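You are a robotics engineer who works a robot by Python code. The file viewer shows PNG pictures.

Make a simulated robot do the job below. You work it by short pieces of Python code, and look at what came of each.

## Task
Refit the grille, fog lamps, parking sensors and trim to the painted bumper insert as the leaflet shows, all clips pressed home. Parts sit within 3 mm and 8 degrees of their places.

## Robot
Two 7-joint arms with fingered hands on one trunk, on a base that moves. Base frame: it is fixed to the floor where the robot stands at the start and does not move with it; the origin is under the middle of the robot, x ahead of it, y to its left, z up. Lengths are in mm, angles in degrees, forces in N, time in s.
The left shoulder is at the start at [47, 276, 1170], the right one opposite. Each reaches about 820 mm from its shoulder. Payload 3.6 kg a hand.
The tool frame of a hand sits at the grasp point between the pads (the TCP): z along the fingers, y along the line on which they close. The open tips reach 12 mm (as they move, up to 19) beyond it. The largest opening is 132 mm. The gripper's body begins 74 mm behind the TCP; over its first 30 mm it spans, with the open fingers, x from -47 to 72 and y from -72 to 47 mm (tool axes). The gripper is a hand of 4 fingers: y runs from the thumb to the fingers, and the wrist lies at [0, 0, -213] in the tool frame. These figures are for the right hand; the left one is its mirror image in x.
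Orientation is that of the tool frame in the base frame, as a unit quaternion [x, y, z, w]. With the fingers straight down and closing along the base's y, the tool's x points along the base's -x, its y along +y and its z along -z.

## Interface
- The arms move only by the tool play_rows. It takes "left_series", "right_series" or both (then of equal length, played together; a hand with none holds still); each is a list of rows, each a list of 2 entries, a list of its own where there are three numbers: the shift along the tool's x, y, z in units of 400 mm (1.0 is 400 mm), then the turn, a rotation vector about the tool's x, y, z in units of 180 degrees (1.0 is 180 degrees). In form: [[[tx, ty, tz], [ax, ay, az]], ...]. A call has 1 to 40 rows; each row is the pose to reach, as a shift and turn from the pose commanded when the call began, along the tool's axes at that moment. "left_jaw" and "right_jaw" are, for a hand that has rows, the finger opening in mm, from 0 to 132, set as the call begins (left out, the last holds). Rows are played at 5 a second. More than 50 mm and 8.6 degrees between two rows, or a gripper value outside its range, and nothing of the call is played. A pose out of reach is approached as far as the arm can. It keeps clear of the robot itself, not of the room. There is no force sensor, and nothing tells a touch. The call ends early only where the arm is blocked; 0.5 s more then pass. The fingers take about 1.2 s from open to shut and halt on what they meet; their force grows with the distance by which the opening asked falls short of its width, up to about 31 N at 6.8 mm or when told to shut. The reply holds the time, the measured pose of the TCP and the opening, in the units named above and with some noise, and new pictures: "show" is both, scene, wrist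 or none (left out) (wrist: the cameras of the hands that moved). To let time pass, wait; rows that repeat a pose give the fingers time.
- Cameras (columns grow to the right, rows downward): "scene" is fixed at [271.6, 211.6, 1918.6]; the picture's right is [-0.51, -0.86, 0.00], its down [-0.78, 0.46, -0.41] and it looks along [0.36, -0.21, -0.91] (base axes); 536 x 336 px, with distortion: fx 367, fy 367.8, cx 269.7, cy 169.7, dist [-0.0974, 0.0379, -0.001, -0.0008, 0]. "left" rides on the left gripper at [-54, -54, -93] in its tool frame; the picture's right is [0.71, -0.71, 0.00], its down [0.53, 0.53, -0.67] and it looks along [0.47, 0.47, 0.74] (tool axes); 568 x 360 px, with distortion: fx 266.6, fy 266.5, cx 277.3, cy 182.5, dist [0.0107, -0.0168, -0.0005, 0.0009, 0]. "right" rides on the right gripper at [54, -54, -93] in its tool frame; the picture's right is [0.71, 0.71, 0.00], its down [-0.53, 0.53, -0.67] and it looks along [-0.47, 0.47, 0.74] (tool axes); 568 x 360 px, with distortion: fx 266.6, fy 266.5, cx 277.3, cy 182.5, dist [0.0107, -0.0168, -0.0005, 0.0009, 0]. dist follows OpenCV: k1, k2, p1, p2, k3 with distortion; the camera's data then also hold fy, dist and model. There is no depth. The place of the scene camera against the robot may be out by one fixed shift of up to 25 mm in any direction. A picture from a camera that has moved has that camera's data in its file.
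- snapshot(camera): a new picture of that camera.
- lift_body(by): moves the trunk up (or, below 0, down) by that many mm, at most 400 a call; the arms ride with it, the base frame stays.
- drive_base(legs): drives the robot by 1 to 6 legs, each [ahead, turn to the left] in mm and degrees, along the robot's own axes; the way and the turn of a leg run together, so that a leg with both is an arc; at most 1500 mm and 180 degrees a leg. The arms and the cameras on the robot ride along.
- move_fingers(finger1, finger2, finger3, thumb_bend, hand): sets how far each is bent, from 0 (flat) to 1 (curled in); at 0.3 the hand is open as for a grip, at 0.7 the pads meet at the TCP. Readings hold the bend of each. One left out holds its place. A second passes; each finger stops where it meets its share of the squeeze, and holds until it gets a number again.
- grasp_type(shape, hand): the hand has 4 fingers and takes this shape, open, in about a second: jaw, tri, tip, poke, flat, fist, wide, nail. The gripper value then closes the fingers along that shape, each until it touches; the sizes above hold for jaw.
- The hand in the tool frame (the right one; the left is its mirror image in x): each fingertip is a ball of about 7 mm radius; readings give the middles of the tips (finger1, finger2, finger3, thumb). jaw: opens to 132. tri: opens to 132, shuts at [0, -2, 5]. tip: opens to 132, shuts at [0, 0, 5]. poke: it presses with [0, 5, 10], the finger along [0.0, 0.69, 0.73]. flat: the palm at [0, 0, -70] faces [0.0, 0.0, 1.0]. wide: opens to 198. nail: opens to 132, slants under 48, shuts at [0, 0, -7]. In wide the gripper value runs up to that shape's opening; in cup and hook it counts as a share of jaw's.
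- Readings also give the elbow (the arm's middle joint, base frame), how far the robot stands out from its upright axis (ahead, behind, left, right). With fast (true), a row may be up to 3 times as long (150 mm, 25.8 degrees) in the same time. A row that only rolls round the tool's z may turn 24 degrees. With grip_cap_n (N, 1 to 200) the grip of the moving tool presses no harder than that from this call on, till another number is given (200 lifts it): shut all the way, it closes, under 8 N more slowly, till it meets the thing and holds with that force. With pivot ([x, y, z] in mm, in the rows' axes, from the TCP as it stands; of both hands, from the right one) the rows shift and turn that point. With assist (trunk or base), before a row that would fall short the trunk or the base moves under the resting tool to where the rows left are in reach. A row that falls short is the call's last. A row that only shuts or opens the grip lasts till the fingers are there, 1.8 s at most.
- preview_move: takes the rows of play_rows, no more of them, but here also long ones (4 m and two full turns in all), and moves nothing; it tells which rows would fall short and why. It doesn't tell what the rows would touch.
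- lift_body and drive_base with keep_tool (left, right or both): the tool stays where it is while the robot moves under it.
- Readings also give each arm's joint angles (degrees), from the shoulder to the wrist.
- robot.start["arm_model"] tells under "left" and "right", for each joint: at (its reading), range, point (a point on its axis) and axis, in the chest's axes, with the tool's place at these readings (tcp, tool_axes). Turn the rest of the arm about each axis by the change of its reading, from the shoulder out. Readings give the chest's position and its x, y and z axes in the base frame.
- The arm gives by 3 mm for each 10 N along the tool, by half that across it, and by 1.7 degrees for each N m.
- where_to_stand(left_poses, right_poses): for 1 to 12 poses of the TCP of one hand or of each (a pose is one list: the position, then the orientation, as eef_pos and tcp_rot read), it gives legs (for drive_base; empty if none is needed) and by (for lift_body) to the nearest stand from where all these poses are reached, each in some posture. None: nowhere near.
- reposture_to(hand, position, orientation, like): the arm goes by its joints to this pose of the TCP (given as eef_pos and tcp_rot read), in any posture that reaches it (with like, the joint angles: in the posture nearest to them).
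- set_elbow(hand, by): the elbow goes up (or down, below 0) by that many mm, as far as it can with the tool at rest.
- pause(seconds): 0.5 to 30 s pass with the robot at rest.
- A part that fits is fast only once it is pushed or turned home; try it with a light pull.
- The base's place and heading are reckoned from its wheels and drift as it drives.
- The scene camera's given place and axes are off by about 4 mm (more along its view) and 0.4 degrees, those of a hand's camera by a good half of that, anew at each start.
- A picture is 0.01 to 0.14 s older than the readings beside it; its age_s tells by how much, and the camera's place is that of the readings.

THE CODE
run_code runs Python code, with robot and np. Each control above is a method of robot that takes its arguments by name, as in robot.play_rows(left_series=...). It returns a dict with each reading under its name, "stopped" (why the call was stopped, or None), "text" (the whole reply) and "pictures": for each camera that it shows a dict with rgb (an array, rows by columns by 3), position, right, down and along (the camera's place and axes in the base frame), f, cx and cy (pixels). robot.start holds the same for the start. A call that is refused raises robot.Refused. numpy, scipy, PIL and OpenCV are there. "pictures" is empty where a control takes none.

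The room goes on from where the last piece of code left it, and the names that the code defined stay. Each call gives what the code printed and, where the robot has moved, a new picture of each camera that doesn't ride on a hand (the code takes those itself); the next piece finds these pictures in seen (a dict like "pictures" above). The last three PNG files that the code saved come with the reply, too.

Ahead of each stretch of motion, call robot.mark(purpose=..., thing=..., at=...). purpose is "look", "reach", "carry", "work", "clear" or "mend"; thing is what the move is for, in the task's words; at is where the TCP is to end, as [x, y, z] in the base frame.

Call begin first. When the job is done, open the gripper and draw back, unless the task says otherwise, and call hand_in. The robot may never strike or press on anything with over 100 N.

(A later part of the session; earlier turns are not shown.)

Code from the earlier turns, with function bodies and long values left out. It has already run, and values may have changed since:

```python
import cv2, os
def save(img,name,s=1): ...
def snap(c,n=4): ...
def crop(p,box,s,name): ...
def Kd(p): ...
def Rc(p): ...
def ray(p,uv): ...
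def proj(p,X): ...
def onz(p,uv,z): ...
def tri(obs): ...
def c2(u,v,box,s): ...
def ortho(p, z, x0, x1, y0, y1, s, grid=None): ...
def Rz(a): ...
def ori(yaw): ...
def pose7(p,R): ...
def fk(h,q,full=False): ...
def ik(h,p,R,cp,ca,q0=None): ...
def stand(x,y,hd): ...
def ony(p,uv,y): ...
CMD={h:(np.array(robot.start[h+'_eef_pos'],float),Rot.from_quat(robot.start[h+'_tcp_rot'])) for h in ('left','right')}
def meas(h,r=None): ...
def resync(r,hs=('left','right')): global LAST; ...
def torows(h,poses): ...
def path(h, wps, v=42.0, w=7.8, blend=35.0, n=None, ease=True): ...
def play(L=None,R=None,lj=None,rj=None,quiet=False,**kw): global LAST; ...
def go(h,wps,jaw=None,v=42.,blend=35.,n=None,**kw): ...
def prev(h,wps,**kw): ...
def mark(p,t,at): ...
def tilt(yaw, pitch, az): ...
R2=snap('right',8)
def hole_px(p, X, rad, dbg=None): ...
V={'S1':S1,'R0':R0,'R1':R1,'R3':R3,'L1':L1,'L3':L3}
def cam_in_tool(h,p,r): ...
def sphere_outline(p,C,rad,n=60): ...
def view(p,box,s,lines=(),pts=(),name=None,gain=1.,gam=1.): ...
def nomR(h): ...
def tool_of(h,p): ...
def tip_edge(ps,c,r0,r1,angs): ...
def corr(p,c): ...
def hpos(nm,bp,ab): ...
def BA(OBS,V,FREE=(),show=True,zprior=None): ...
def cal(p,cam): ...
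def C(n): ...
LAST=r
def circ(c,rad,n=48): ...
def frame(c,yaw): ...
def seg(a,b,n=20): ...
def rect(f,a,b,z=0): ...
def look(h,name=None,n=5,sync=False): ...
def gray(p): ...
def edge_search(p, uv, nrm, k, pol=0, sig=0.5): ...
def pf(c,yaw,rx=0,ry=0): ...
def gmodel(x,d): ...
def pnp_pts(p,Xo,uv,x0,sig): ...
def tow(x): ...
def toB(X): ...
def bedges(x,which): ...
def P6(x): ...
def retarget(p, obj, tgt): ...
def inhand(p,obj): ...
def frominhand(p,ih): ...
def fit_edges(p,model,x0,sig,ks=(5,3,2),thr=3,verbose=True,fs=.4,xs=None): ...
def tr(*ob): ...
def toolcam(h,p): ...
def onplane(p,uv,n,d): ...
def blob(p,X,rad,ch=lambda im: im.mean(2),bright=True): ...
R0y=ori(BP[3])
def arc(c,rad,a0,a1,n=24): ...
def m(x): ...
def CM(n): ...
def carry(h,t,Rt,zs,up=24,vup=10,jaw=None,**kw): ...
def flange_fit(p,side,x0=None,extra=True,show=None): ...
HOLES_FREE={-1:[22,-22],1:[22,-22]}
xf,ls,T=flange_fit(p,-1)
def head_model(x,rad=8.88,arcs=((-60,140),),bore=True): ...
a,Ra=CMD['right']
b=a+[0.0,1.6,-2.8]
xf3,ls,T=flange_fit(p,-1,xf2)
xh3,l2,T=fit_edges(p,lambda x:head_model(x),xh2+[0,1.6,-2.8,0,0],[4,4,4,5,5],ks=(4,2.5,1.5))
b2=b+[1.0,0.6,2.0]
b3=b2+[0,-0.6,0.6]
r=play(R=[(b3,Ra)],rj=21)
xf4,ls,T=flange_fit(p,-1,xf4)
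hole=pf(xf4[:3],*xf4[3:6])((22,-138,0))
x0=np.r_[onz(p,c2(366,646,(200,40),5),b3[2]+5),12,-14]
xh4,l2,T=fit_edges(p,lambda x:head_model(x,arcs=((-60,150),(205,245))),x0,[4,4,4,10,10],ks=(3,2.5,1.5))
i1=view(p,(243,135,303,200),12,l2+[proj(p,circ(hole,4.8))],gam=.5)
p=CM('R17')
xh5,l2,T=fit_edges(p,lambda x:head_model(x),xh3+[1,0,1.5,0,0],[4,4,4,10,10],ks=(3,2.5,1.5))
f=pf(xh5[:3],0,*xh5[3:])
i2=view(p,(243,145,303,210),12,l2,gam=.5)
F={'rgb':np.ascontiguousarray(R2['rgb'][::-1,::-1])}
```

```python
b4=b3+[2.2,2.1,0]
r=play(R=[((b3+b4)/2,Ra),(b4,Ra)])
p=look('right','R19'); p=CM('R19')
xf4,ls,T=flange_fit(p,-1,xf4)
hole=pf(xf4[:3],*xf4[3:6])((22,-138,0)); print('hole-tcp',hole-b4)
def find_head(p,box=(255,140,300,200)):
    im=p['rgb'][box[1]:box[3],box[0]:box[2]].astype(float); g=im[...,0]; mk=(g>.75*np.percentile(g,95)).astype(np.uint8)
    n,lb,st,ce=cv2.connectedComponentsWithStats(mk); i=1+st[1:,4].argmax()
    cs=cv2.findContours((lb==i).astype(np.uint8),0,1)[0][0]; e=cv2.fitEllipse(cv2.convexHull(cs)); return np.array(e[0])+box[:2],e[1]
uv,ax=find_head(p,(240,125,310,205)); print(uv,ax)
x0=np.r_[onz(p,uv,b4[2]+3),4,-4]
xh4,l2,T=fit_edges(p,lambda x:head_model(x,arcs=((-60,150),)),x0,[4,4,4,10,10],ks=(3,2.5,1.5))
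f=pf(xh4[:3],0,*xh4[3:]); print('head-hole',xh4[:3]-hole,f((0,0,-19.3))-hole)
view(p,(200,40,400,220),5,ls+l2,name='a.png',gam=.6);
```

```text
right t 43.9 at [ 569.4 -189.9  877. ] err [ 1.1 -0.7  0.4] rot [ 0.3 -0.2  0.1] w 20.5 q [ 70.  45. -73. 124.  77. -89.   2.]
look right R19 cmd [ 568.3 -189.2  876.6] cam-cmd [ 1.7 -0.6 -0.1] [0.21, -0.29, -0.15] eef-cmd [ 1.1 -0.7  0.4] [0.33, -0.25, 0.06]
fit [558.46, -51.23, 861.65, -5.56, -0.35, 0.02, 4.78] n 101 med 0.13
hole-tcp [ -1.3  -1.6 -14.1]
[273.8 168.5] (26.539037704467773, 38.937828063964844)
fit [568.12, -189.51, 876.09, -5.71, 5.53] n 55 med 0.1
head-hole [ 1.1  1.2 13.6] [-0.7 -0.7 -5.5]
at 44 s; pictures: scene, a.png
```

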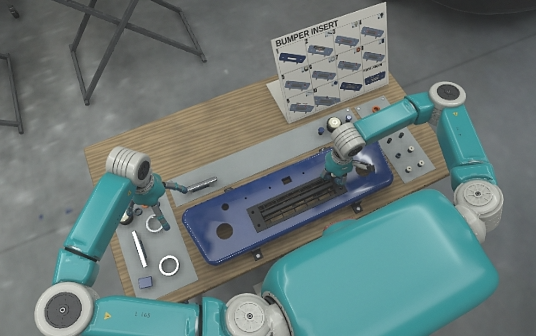

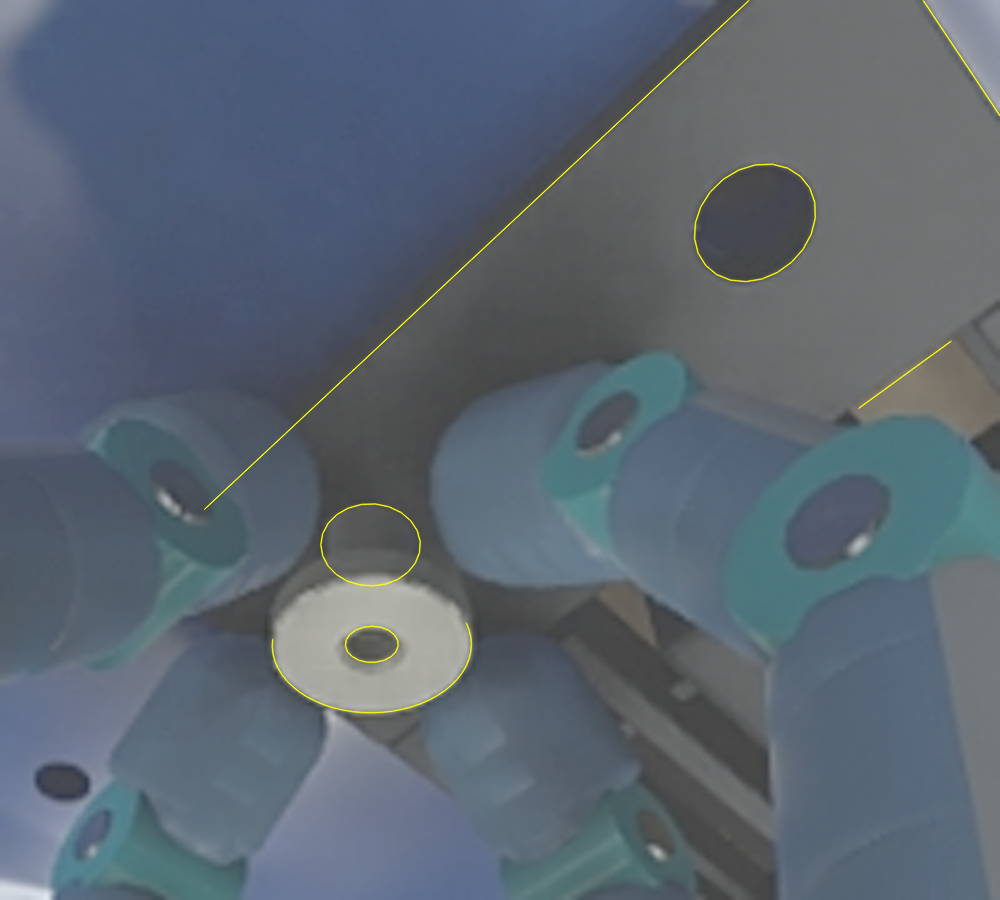

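```python
b5=b4+[-1.3,-1.4,1]
r=play(R=[(b5,Ra)],rj=29)
p=look('right','R20'); p=CM('R20')
xf4,ls,T=flange_fit(p,-1,xf4)
hole=pf(xf4[:3],*xf4[3:6])((22,-138,0)); print('hole-tcp',hole-b5)
uv,ax=find_head(p,(245,125,305,195)); print(uv,ax)
x0=np.r_[onz(p,uv,hole[2]+8),0,0]
xh4,l2,T=fit_edges(p,lambda x:head_model(x,arcs=((-60,150),)),x0,[6,6,6,10,10],ks=(3,2.5,1.5))
f=pf(xh4[:3],0,*xh4[3:]); print('head-hole',xh4[:3]-hole,f((0,0,-19.3))-hole)
view(p,(200,40,400,220),5,ls+l2,name='a.png',gam=.6);
```

```text
right t 44.5 at [ 568.1 -190.7  878.5] err [ 1.1 -0.1  0.9] rot [ 0.3 -0.2  0.1] w 29.5 q [ 70.  45. -72. 124.  77. -89.   2.]
look right R20 cmd [ 567.  -190.6  877.6] cam-cmd [ 2.1 -0.2  0.2] [0.28, -0.2, -0.1] eef-cmd [ 1.1 -0.1  0.9] [0.33, -0.25, 0.06]
fit [557.37, -52.69, 861.89, -5.53, -0.41, 0.05, 4.8] n 97 med 0.11
hole-tcp [ -1.   -1.6 -14.7]
[270.8 171.4] (32.11807632446289, 43.9033088684082)
fit [568.24, -190.13, 874.74, -4.38, 5.11] n 55 med 0.1
head-hole [ 2.3  2.  11.9] [ 0.6  0.6 -7.3]
at 44 s; pictures: scene, a.png
```

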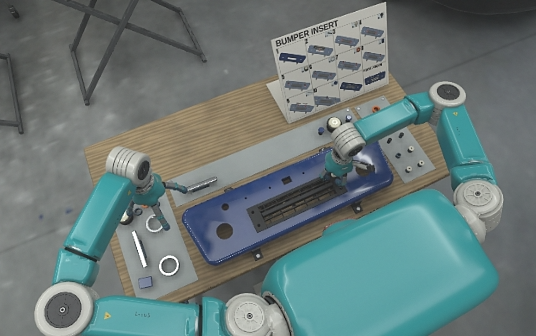

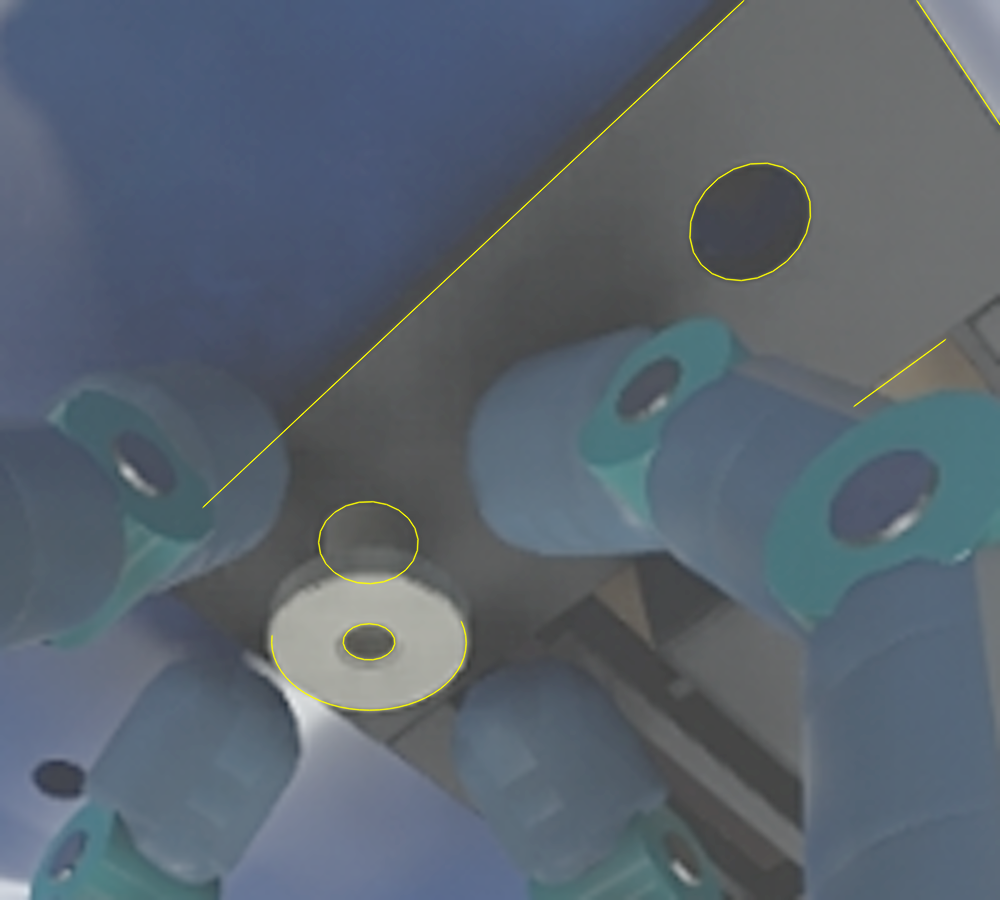

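```python
hx=np.array([566.4,-191.7])
top=np.r_[hx+[1.2,1.2],891.]
mark('work','clip body 1',np.r_[hx,872])
r=go('right',[(top,Ra,7)],quiet=True)
r=play(R=[(top,Ra)]+[(np.r_[hx+np.array([1.2,1.2])*k,z],Ra) for k,z in ((1,887.5),(.7,884.5),(.4,881.5),(.1,878.5),(0,875.5),(0,873),(0,871.5))],rj=0)
print(r['right_fingertips'])
p=look('right','R21'); p=CM('R21')
x0=xf.copy(); x0[2]-=(V['R21']['eef'][0]-V['R21']['cmd'][0])[2]-.7
HOLES_FREE[-1]=[-22]
xf5,ls,T=flange_fit(p,-1,x0)
hole=pf(xf5[:3],*xf5[3:6])((22,-138,0)); print('hole-tcp',hole-CMD['right'][0])
view(p,(200,40,400,220),5,ls,name='a.png',gam=.6);
```

```text
right t 48.4 at [ 568.4 -192.1  880.8] err [ 2.  -0.4  9.3] rot [ 0.3 -0.7 -0.2] w 0.1 q [ 70.  45. -72. 124.  77. -89.   2.]
[[3.0, -0.1, 4.7], [0.1, 3.6, 4.9], [-3.4, 0.3, 5.5], [-0.1, -4.1, 5.7]]
look right R21 cmd [ 566.4 -191.7  871.5] cam-cmd [ 1.7  0.2 10.8] [0.4, -0.72, -0.01] eef-cmd [ 2.  -0.4  9.3] [0.31, -0.7, -0.17]
fit [556.89, -52.56, 853.35, -5.7, -0.09, 0.01, 4.81] n 82 med 0.12
hole-tcp [ -1.3  -0.4 -17.9]
at 48 s; pictures: scene, a.png
```

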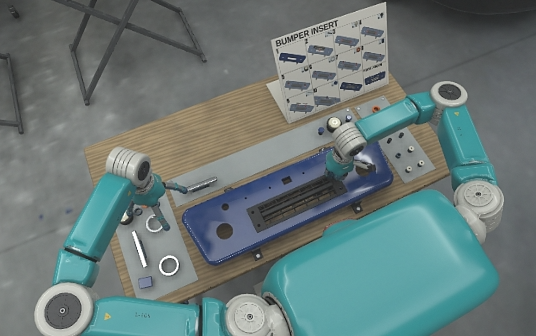

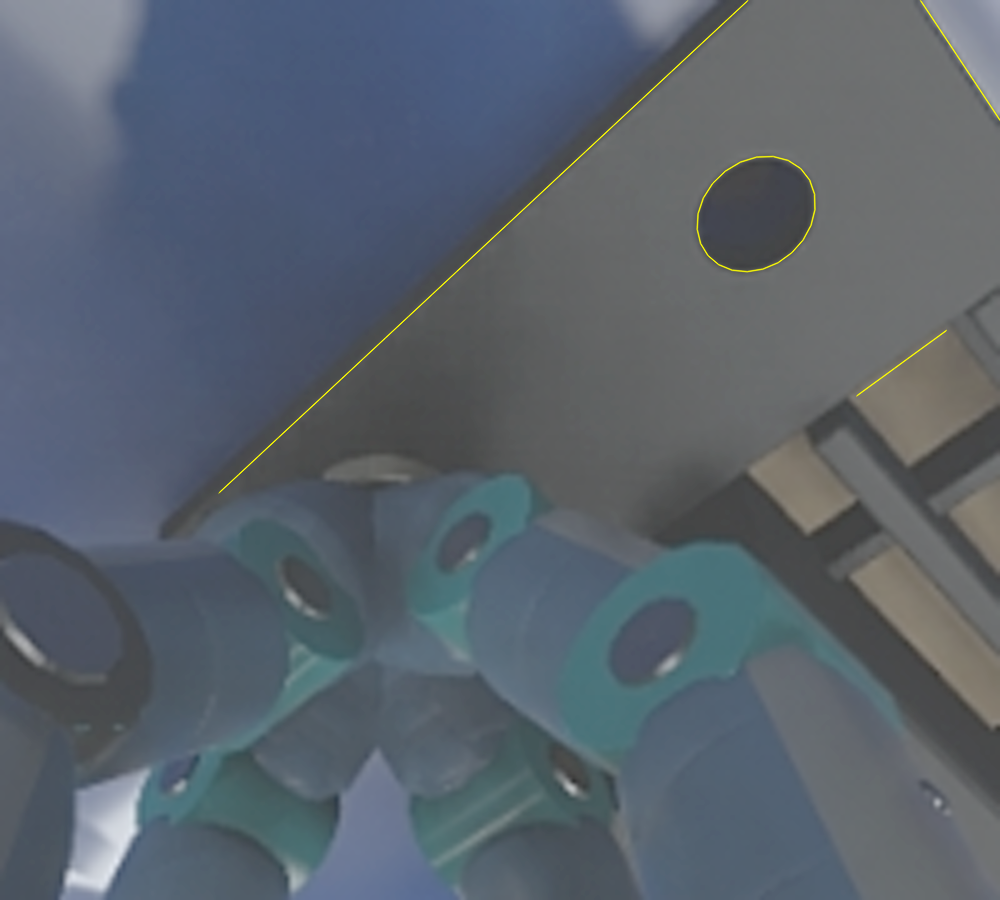

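```python
ls=[(proj(p,arc(hole+[0,0,z],8.9,180,260)),k) for k,z in enumerate((0,3,6))]
view(p,(245,115,305,160),16,ls,name='a.png',gam=.6);
l=look('left','L21'); 
```

```text
look left L21 cmd [ 700.8  300.5 1020.2] cam-cmd [-2.1 -0.5 -0.4] [-0.09, 0.01, -0.07] eef-cmd [-3.5 -1.6 -1.2] [-0.1, -0.06, -0.05]
at 48 s; pictures: a.png
```

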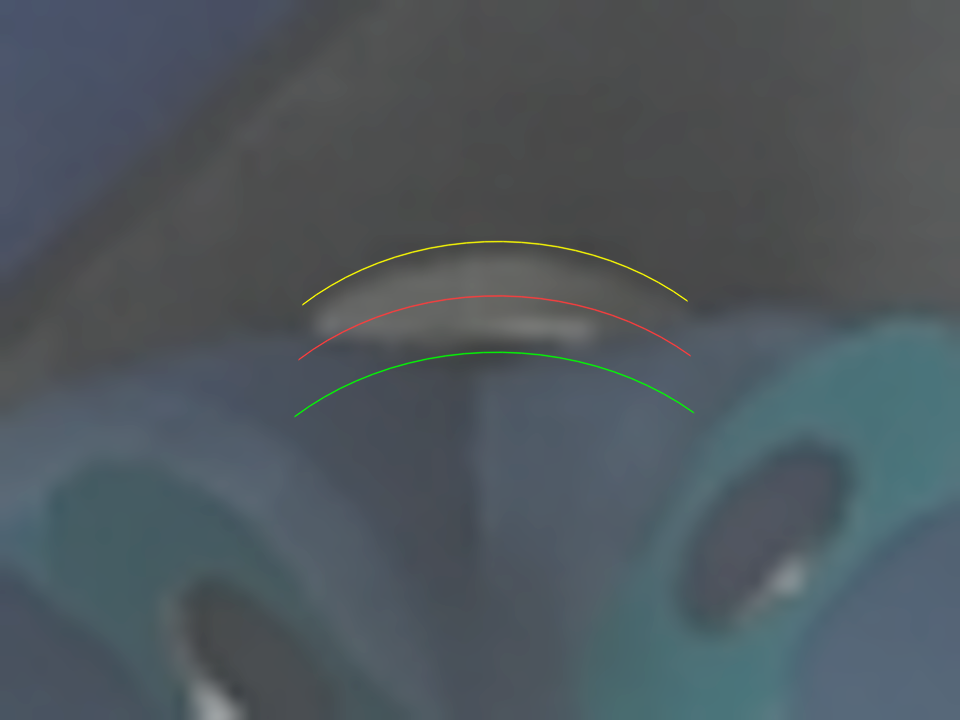

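```python
f=pf([533.95,-446.69,821.5],-5.68); RIV=[f(c) for c in [(0,0,0),(0,-50,0),(-60,0,0),(-60,-50,0)]]
def travel(h,t,Rt,zs,jaw=None,vdn=9,pre=14,**kw):
    a,Ra=CMD[h]; t=np.array(t,float)
    z1=max(zs,a[2]+25); z2=max(zs,t[2]+pre+15)
    wp=[(np.r_[a[:2],z1],Ra,26),(np.r_[t[:2],z2],Rt),(t+[0,0,pre],Rt,32),(t,Rt,vdn)]
    return go(h,wp,blend=[min(26,z1-a[2]-12),min(35,z2-t[2]-pre),4],jaw=jaw,**kw)
def riv_see(name,guess,show=True,arcs=((-60,140),),sig=(3,3,3,1,1)):
    p=look('right',name); p=CM(name)
    x,l2,T=fit_edges(p,lambda x:head_model(x,arcs=arcs),np.r_[guess,0,0],sig,ks=(4,2.5,1.5))
    print('head-tcp',x[:3]-CMD['right'][0])
    return x,l2,p
gp=RIV[1]+[0,0,4.3]
mark('reach','clip body 2',gp)
r=travel('right',gp,R0y,915,jaw=32)
x,l2,p=riv_see('R22',RIV[1])
view(p,(200,90,350,240),5,l2,name='a.png',gam=.8);
```

```text
right t 51.6 at [ 528.3 -498.1  827.2] err [-0.7 -1.7  1.4] rot [ 0.2 -0.1 -0.2] w 32.9 q [ 43.  94. -68. 120.  81. -62. -49.]
look right R22 cmd [ 529.  -496.4  825.8] cam-cmd [ 0.5 -0.7 -0.5] [0.27, -0.29, -0.03] eef-cmd [-0.7 -1.7  1.4] [0.22, -0.13, -0.17]
fit [527.79, -495.09, 820.87, -0.09, 0.04] n 53 med 0.16
head-tcp [-1.2  1.4 -4.9]
at 52 s; pictures: scene, a.png
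```

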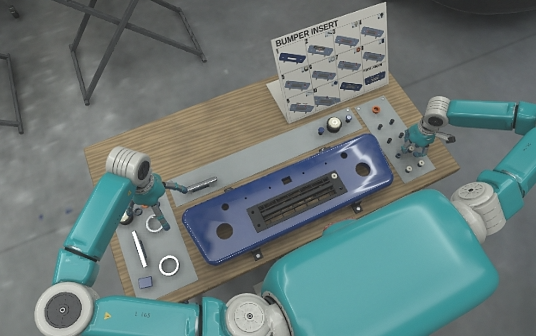

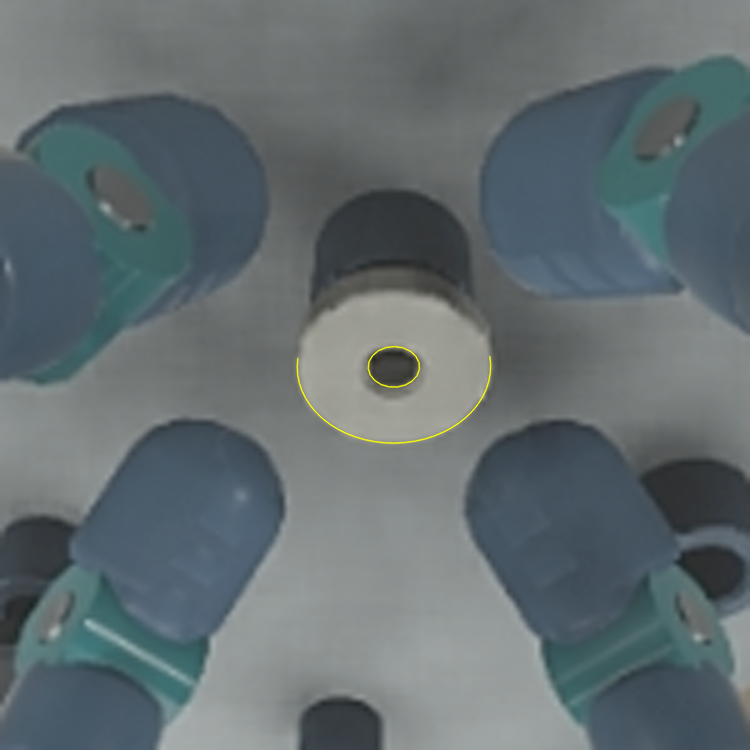

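```python
gp=x[:3]+[0,0,4.3]
r=play(R=[(gp,R0y),(gp,R0y)],rj=0,grip_cap_n=6)
print(r['right_fingertips'])
HA=((-62,-42),(30,50),(120,140))
x,l2,p=riv_see('R23',gp-[0,0,4.3],arcs=HA,sig=(3,3,3,2,2))
i1=view(p,(235,125,315,205),6,l2,gam=.8)
XF=xf.copy()
FH={k:pf(XF[:3],*XF[3:6])((a_,b_,0)) for k,(a_,b_) in {'RF':(22,-138),'RN':(-22,-138),'LF':(22,138),'LN':(-22,138)}.items()}
t=np.r_[FH['RN'][:2],903.]
mark('carry','clip body 2',np.r_[t[:2],881])
r=carry('right',t,R0y,920)
print(r['right_fingertips'])
x,l2,p=riv_see('R24',t-[0,0,4.],arcs=HA,sig=(3,3,3,2,2))
i2=view(p,(235,125,315,205),6,l2,gam=.8)
save(np.hstack([i1,i2]),'b.png')
view(p,(130,0,430,240),4,[proj(p,circ(FH[k],4.77)) for k in('RF','RN')],name='a.png',gam=.7);
```

```text
right t 52.5 at [ 528.2 -494.5  825.4] err [0.4 0.6 0.2] rot [ 0.2 -0.1 -0.2] w 16.1 q [ 43.  94. -68. 121.  81. -62. -49.]
[[15.2, 0.2, 6.4], [0.3, 15.6, 5.6], [-15.4, 0.3, 6.1], [-0.1, -14.6, 5.1]]
look right R23 cmd [ 527.8 -495.1  825.2] cam-cmd [ 1.3 -0.3 -0.9] [0.25, -0.23, -0.14] eef-cmd [0.4 0.6 0.2] [0.22, -0.13, -0.17]
fit [528.05, -495.28, 821.3, -0.58, 0.41] n 38 med 0.19
head-tcp [ 0.3 -0.2 -3.9]
right t 55.8 at [ 524.  -188.   904.3] err [ 1.2 -0.8  1.3] rot [ 0.2 -0.1 -0.2] w 15.7 q [ 72.  46. -71. 134.  80. -91.  11.]
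[[13.1, 0.3, 5.3], [-0.4, 12.5, 5.2], [-12.7, 0.0, 5.5], [-0.7, -14.3, 4.9]]
look right R24 cmd [ 522.8 -187.2  903. ] cam-cmd [1.5 0.6 0.4] [0.29, -0.17, -0.04] eef-cmd [ 1.2 -0.8  1.3] [0.22, -0.13, -0.17]
fit [522.95, -187.62, 899.84, 0.16, -0.37] n 38 med 0.11
head-tcp [ 0.1 -0.4 -3.2]
at 56 s; pictures: scene, b.png, a.png
```

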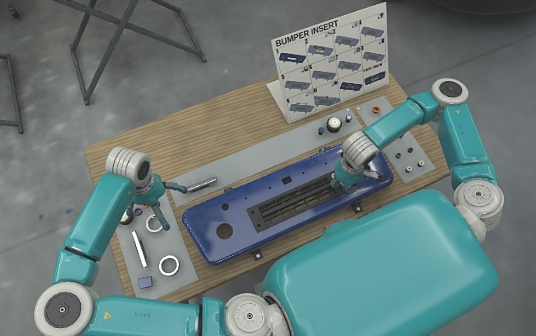

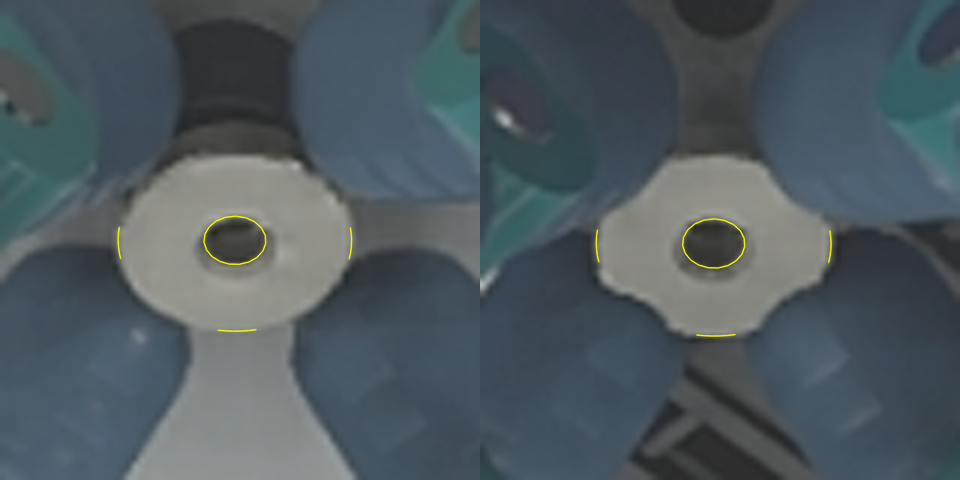

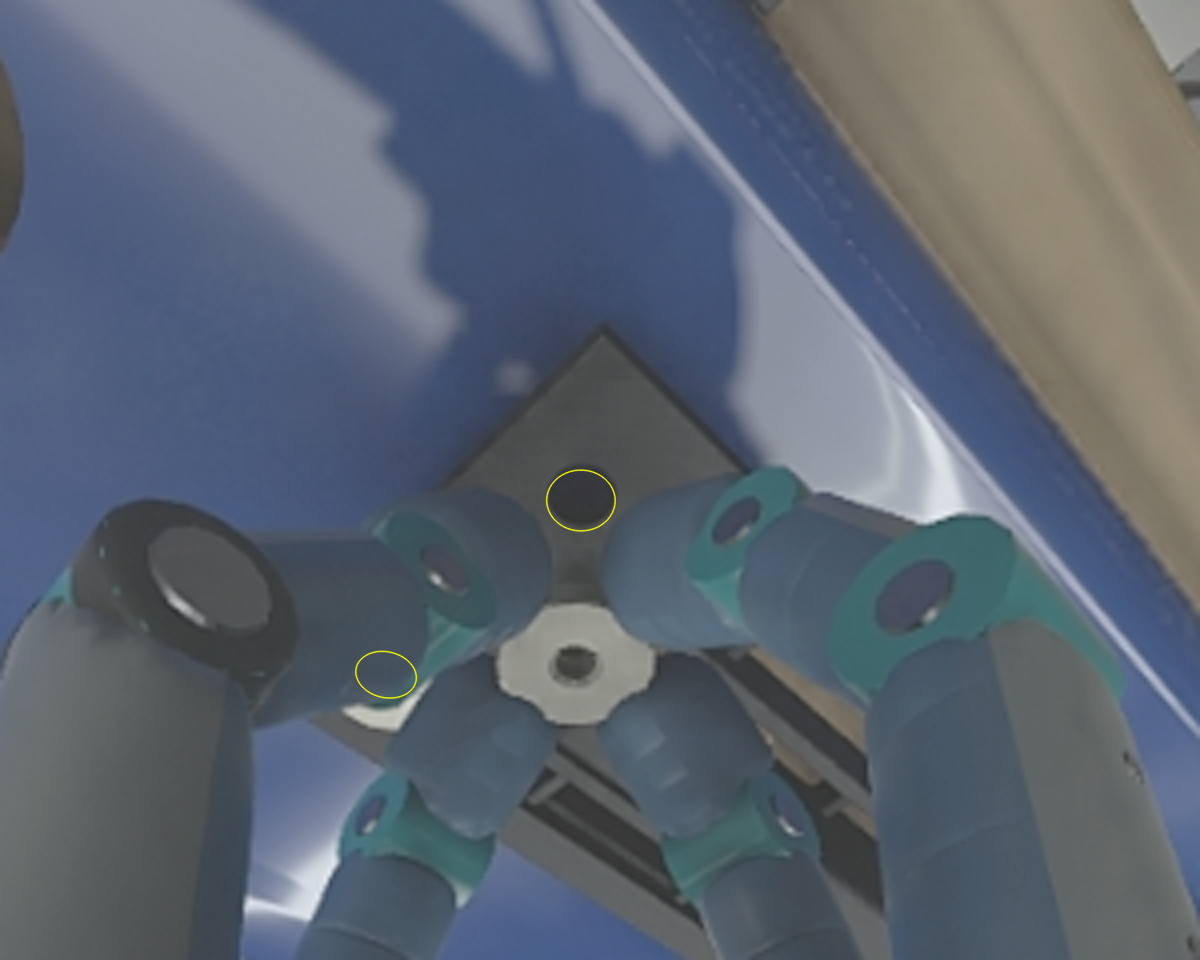

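```python
def hole_fit(p,guess,rad=4.77,sz=.5,extra=None,ks=(5,3,1.5),a=(-180,180)):
    m=lambda x:[arc(x,rad,a[0],a[1],32)]+(extra(x) if extra else [])
    return fit_edges(p,m,guess,[3,3,sz],ks=ks)
def corner(x):
    f=pf(x,XF[3]); return [f(seg((-16,-14,0),(10,-14,0),15)),f(seg((-18,-12,0),(-18,14,0),15))]
hole,ls,T=hole_fit(p,FH['RN'],extra=corner)
off=x[:3]-CMD['right'][0]
t=hole-off+[0,0,14.3]; print(hole,t)
r=go('right',[(t+[0,0,11],R0y,7),(t,R0y,4)],blend=2)
print(r['right_fingertips'])
x,l2,p=riv_see('R25',t+off,arcs=HA,sig=(3,3,3,4,4))
view(p,(200,60,350,220),6,l2+[(proj(p,l),1) for l in corner(hole)],name='a.png',gam=.7);
```

```text
fit [522.22, -187.49, 862.8] n 62 med 0.15
[ 522.2 -187.5  862.8] [ 522.1 -187.1  880.3]
right t 57.4 at [ 523.3 -187.5  880.4] err [ 1.2 -0.4  0.1] rot [ 0.2 -0.1 -0.2] w 15.5 q [ 70.  45. -73. 133.  76. -90.  11.]
[[10.7, 0.6, 3.5], [-0.2, 9.9, 3.1], [-11.8, 0.0, 4.3], [0.3, -10.8, 3.2]]
look right R25 cmd [ 522.1 -187.1  880.3] cam-cmd [ 2.8 -0.6 -0.3] [0.27, -0.25, -0.13] eef-cmd [ 1.2 -0.4  0.1] [0.22, -0.13, -0.17]
fit [523.2, -186.68, 877.03, -0.6, 0.68] n 37 med 0.15
head-tcp [ 1.1  0.4 -3.2]
at 57 s; pictures: scene, a.png
```

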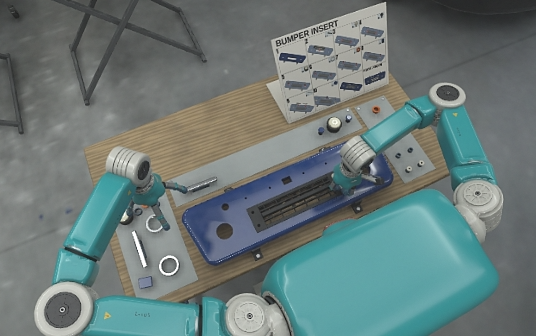

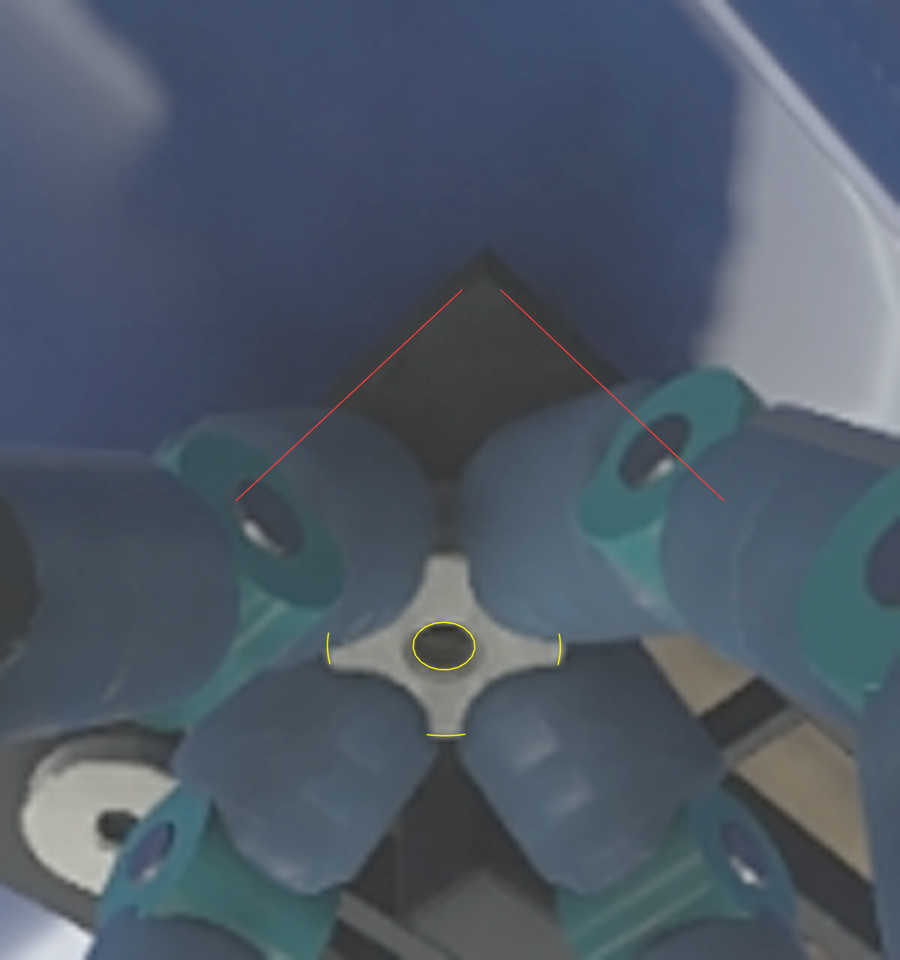

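```python
a,Ra=CMD['right']
r=play(R=[(a,Ra)],rj=29)
x,l2,p=riv_see('R26',hole+[0,0,13.5],sig=(3,3,3,8,8))
print('head-hole',x[:3]-hole)
view(p,(200,60,350,220),6,l2+[(proj(p,l),1) for l in corner(hole)],name='a.png',gam=.7);
```

```text
right t 58.6 at [ 521.6 -188.2  880.4] err [-0.5 -1.1  0.1] rot [ 0.2 -0.1 -0.2] w 29.3 q [ 70.  45. -74. 133.  76. -90.  11.]
look right R26 cmd [ 522.1 -187.1  880.3] cam-cmd [ 1.7 -0.2 -0.8] [0.22, -0.23, -0.02] eef-cmd [-0.5 -1.1  0.1] [0.22, -0.13, -0.17]
fit [522.34, -188.38, 876.95, 2.15, -4.74] n 20 med 0.5
head-tcp [ 0.2 -1.3 -3.3]
head-hole [ 0.1 -0.9 14.2]
at 59 s; pictures: scene, a.png
```

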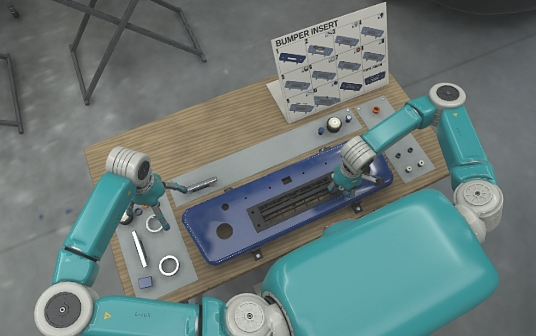

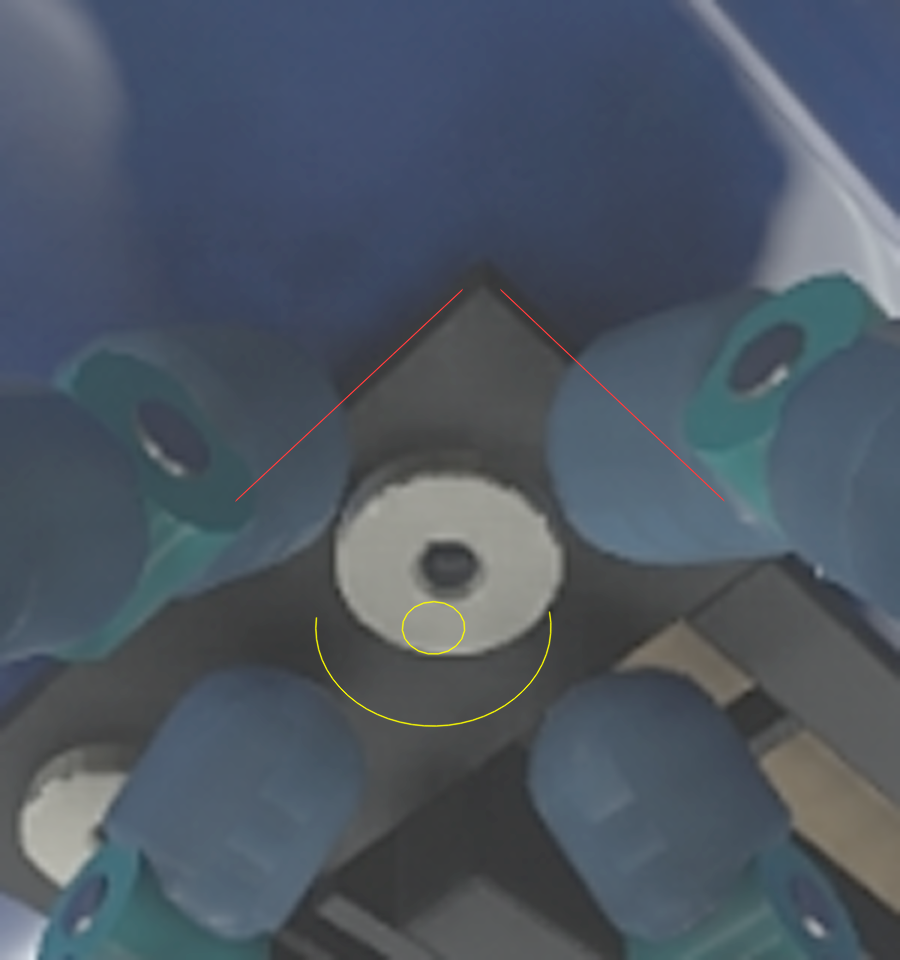

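```python
def head_find(p,axis_xy,zs,rad=8.88,model=None):
    # best height along a vertical axis by edge strength, then a fit
    best=[]
    for z in zs:
        uv=proj(p,arc(np.r_[axis_xy,z],rad,-60,140,30)); t=np.gradient(uv,axis=0); n=np.c_[t[:,1],-t[:,0]]; n/=np.linalg.norm(n,axis=1)[:,None]
        o,m_=edge_search(p,uv,n,1.5); best.append(m_.mean())
    return zs[int(np.argmax(best))]
z=head_find(p,hole[:2],np.arange(hole[2]+3,hole[2]+18,.5))
x,l2,T=fit_edges(p,lambda x:head_model(x),np.r_[hole[:2],z,0,0],[2,2,3,6,6],ks=(2.5,1.5)); print(x[:3]-hole)
def press_home(h,xy,ztop,zseat,over,Rt,name=None,lean=(0,0),step=3.2):
    # ztop: top of the part now; zseat: its top when home; shut fingertips reach 13.7 below the TCP
    xy=np.array(xy[:2]); top=np.r_[xy+lean,ztop+13.7+2.]
    if top[2]>CMD[h][0][2]+1: go(h,[(top,Rt,8)],quiet=True)
    zend=zseat+13.7-over; n=max(2,int(np.ceil((top[2]-zend)/step)))
    rows=[(top,Rt)]+[(np.r_[xy+np.array(lean)*max(0,1-1.6*k/n),top[2]+(zend-top[2])*k/n],Rt) for k in range(1,n+1)]
    r=play(L=rows,lj=0) if h=='left' else play(R=rows,rj=0)
    return r
mark('work','clip body 2',np.r_[hole[:2],hole[2]+9])
r=press_home('right',hole,x[2],hole[2]+4,8.5,R0y)
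p=look('right','R27'); p=CM('R27')
dz=((V['R27']['eef'][0]+V['R27']['camtool'][0])/2-V['R27']['cmd'][0])[2]
h2,ls,T=fit_edges(p,corner,hole-[0,0,dz],[1,1,1],ks=(4,2.5,1.5)); print('tcp over flange',CMD['right'][0][2]-h2[2])
view(p,(225,85,325,165),10,ls+[(proj(p,arc(h2+[0,0,z],8.9,180,260)),k+1) for k,z in enumerate((0,4))],name='a.png',gam=.6);
```

```text
fit [521.73, -187.48, 868.7, -0.23, 0.59] n 53 med 0.09
[-0.5  0.   5.9]
right t 61.5 at [ 523.1 -187.   882.9] err [ 0.9  0.5 10.9] rot [ 0.2 -0.6 -0.1] w 0.1 q [ 70.  45. -73. 133.  76. -90.  11.]
look right R27 cmd [ 522.2 -187.5  872. ] cam-cmd [ 1.6  1.2 11.3] [0.21, -0.56, -0.03] eef-cmd [ 0.9  0.5 10.9] [0.2, -0.58, -0.05]
fit [521.97, -188.4, 851.36] n 30 med 0.12
tcp over flange 20.64316239650816
at 62 s; pictures: scene, a.png
```

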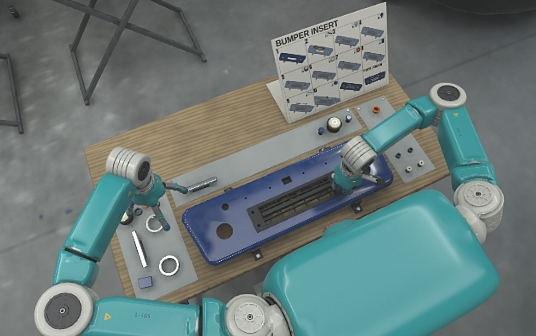

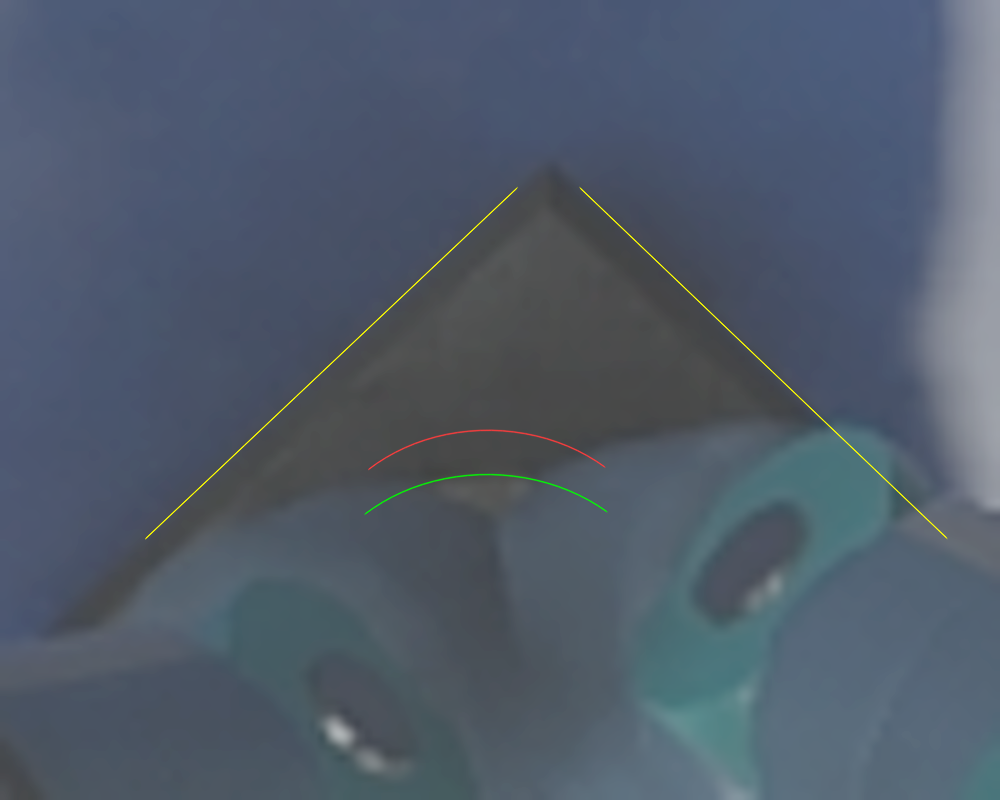

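```python
print(r['right_fingertips'])
def corner(x):
    f=pf(x,XF[3]); return [f(seg((-16,-14,0),(4,-14,0),15)),f(seg((-18,-12,0),(-18,6,0),15))]
def corner2(x):
    return corner(x)+corner(np.array(x)-[0,0,4])
h2,ls,T=fit_edges(p,corner2,hole-[0,0,dz-1],[1,1,1.5],ks=(1.5,1.2),thr=1); print('tcp over flange',CMD['right'][0][2]-h2[2])
im=view(p,(235,90,315,150),14,[],gam=1); im=np.clip((im.astype(float)-15)*4,0,255).astype(np.uint8)
pp=dict(p); pp['rgb']=np.clip((p['rgb'].astype(float)-15)*4,0,255).astype(np.uint8)
view(pp,(235,90,315,150),14,ls+[(proj(p,arc(h2+[0,0,z],8.9,180,260)),k+1) for k,z in enumerate((0,4))],name='a.png');
```

```text
[[7.7, -0.5, 6.3], [0.0, 5.6, 5.0], [-7.7, -0.2, 6.0], [0.3, -5.2, 6.2]]
fit [522.12, -187.46, 852.62] n 59 med 0.32
tcp over flange 19.380486156087045
at 62 s; pictures: a.png
```

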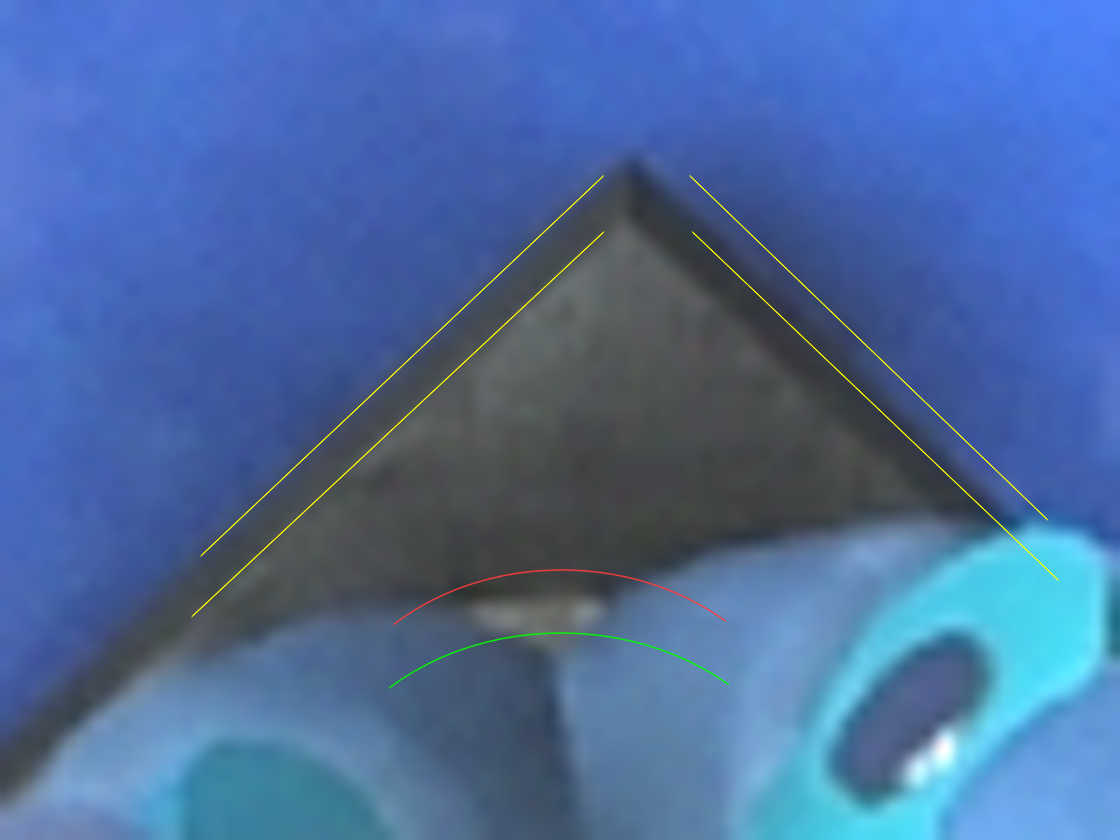

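```python
def pick_rivet(i,guess,nm):
    gp=guess+[0,0,4.3]
    mark('reach',nm,gp)
    r=travel('right',gp,R0y,915,jaw=32)
    x,l2,p=riv_see('Ra%d'%i,guess)
    i1=view(p,(225,115,325,215),5,l2,gam=.8)
    assert np.linalg.norm(x[:3]-guess)<4
    gp=x[:3]+[0,0,4.3]
    r=play(R=[(gp,R0y),(gp,R0y)],rj=0,grip_cap_n=6)
    print(r['right_fingertips'])
    x,l2,p=riv_see('Rb%d'%i,gp-[0,0,4.],arcs=HA,sig=(3,3,3,2,2))
    i2=view(p,(225,115,325,215),5,l2,gam=.8)
    save(np.hstack([i1,i2]),'b.png')
    return x
x=pick_rivet(3,RIV[2]+[-.8,.8,-.4],'clip body 3')
t=np.r_[FH['LF'][:2],903.]
prev('right',[(CMD['right'][0]+[0,0,95],R0y),(t+[0,0,20],R0y),(t,R0y),(t-[0,0,35],R0y)])
```

```text
right t 65.0 at [ 473.6 -439.5  824.3] err [ 0.2  0.5 -1.1] rot [ 0.2 -0.2 -0.1] w 32.1 q [  0.  75. -16. 135.  67. -88. -43.]
look right Ra3 cmd [ 473.4 -440.   825.4] cam-cmd [ 0.9  0.2 -1.2] [0.2, -0.28, -0.14] eef-cmd [ 0.2  0.5 -1.1] [0.22, -0.24, -0.05]
fit [473.55, -440.87, 821.27, -0.02, 0.09] n 53 med 0.11
head-tcp [ 0.1 -0.9 -4.1]
right t 66.5 at [ 472.9 -441.3  825.7] err [-0.7 -0.4  0.1] rot [ 0.1 -0.2 -0.1] w 12.5 q [  0.  75. -16. 135.  67. -88. -43.]
[[12.1, 0.1, 3.8], [0.3, 14.3, 6.2], [-15.4, 0.2, 5.5], [-0.4, -13.2, 5.1]]
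look right Rb3 cmd [ 473.6 -440.9  825.6] cam-cmd [-1.8  1.2  0.3] [0.23, -0.28, -0.05] eef-cmd [-0.7 -0.4  0.1] [0.1, -0.23, -0.05]
fit [474.68, -440.54, 821.4, -0.39, 0.59] n 38 med 0.12
head-tcp [ 1.1  0.3 -4.2]
every row is in reach
right fingertips at the last pose, as now bent (base frame): [[584.0, 84.0, 865.0], [597.0, 96.0, 863.0], [611.0, 81.0, 864.0], [594.0, 69.0, 864.0]]
at 67 s; pictures: scene, b.png
```

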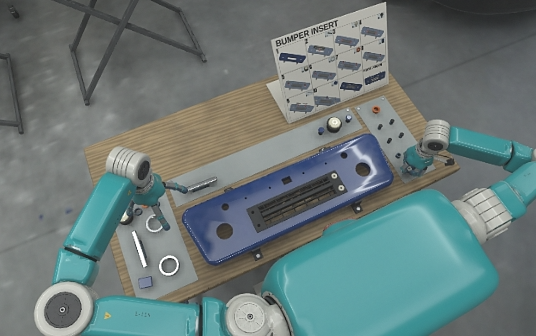

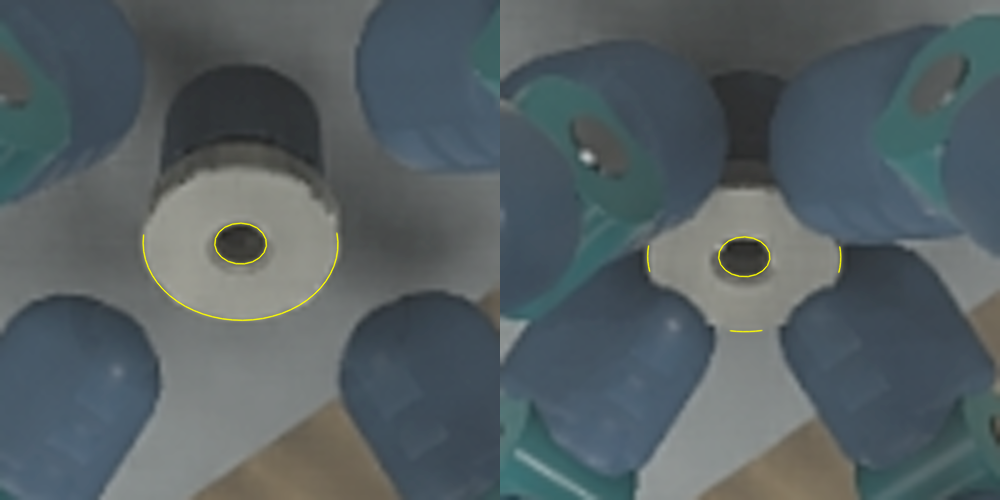

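```python
mark('carry','clip body 3',np.r_[t[:2],881])
r=carry('right',t,R0y,922)
print(r['right_fingertips'])
x,l2,p=riv_see('R28',t+[1,.3,-3.6],arcs=HA,sig=(3,3,3,2,2))
view(p,(130,0,430,240),4,l2+[proj(p,circ(FH[k],4.77)) for k in('LF','LN')],name='a.png',gam=.7);
```

```text
right t 71.0 at [595.2  83.  904.3] err [ 1.5 -0.2  1.3] rot [ 0.1 -0.2 -0.1] w 11.5 q [ 87.  -4. -70.  74.  78. -92.   4.]
[[13.1, 0.7, 5.6], [0.3, 14.3, 6.2], [-14.1, -0.8, 4.2], [-0.9, -12.2, 5.9]]
look right R28 cmd [593.7  83.2 903. ] cam-cmd [1.6 0.6 1.5] [0.14, -0.22, -0.11] eef-cmd [ 1.5 -0.2  1.3] [0.1, -0.23, -0.05]
fit [594.58, 83.48, 899.26, -0.14, 0.31] n 38 med 0.15
head-tcp [ 0.9  0.3 -3.7]
at 71 s; pictures: scene, a.png
```

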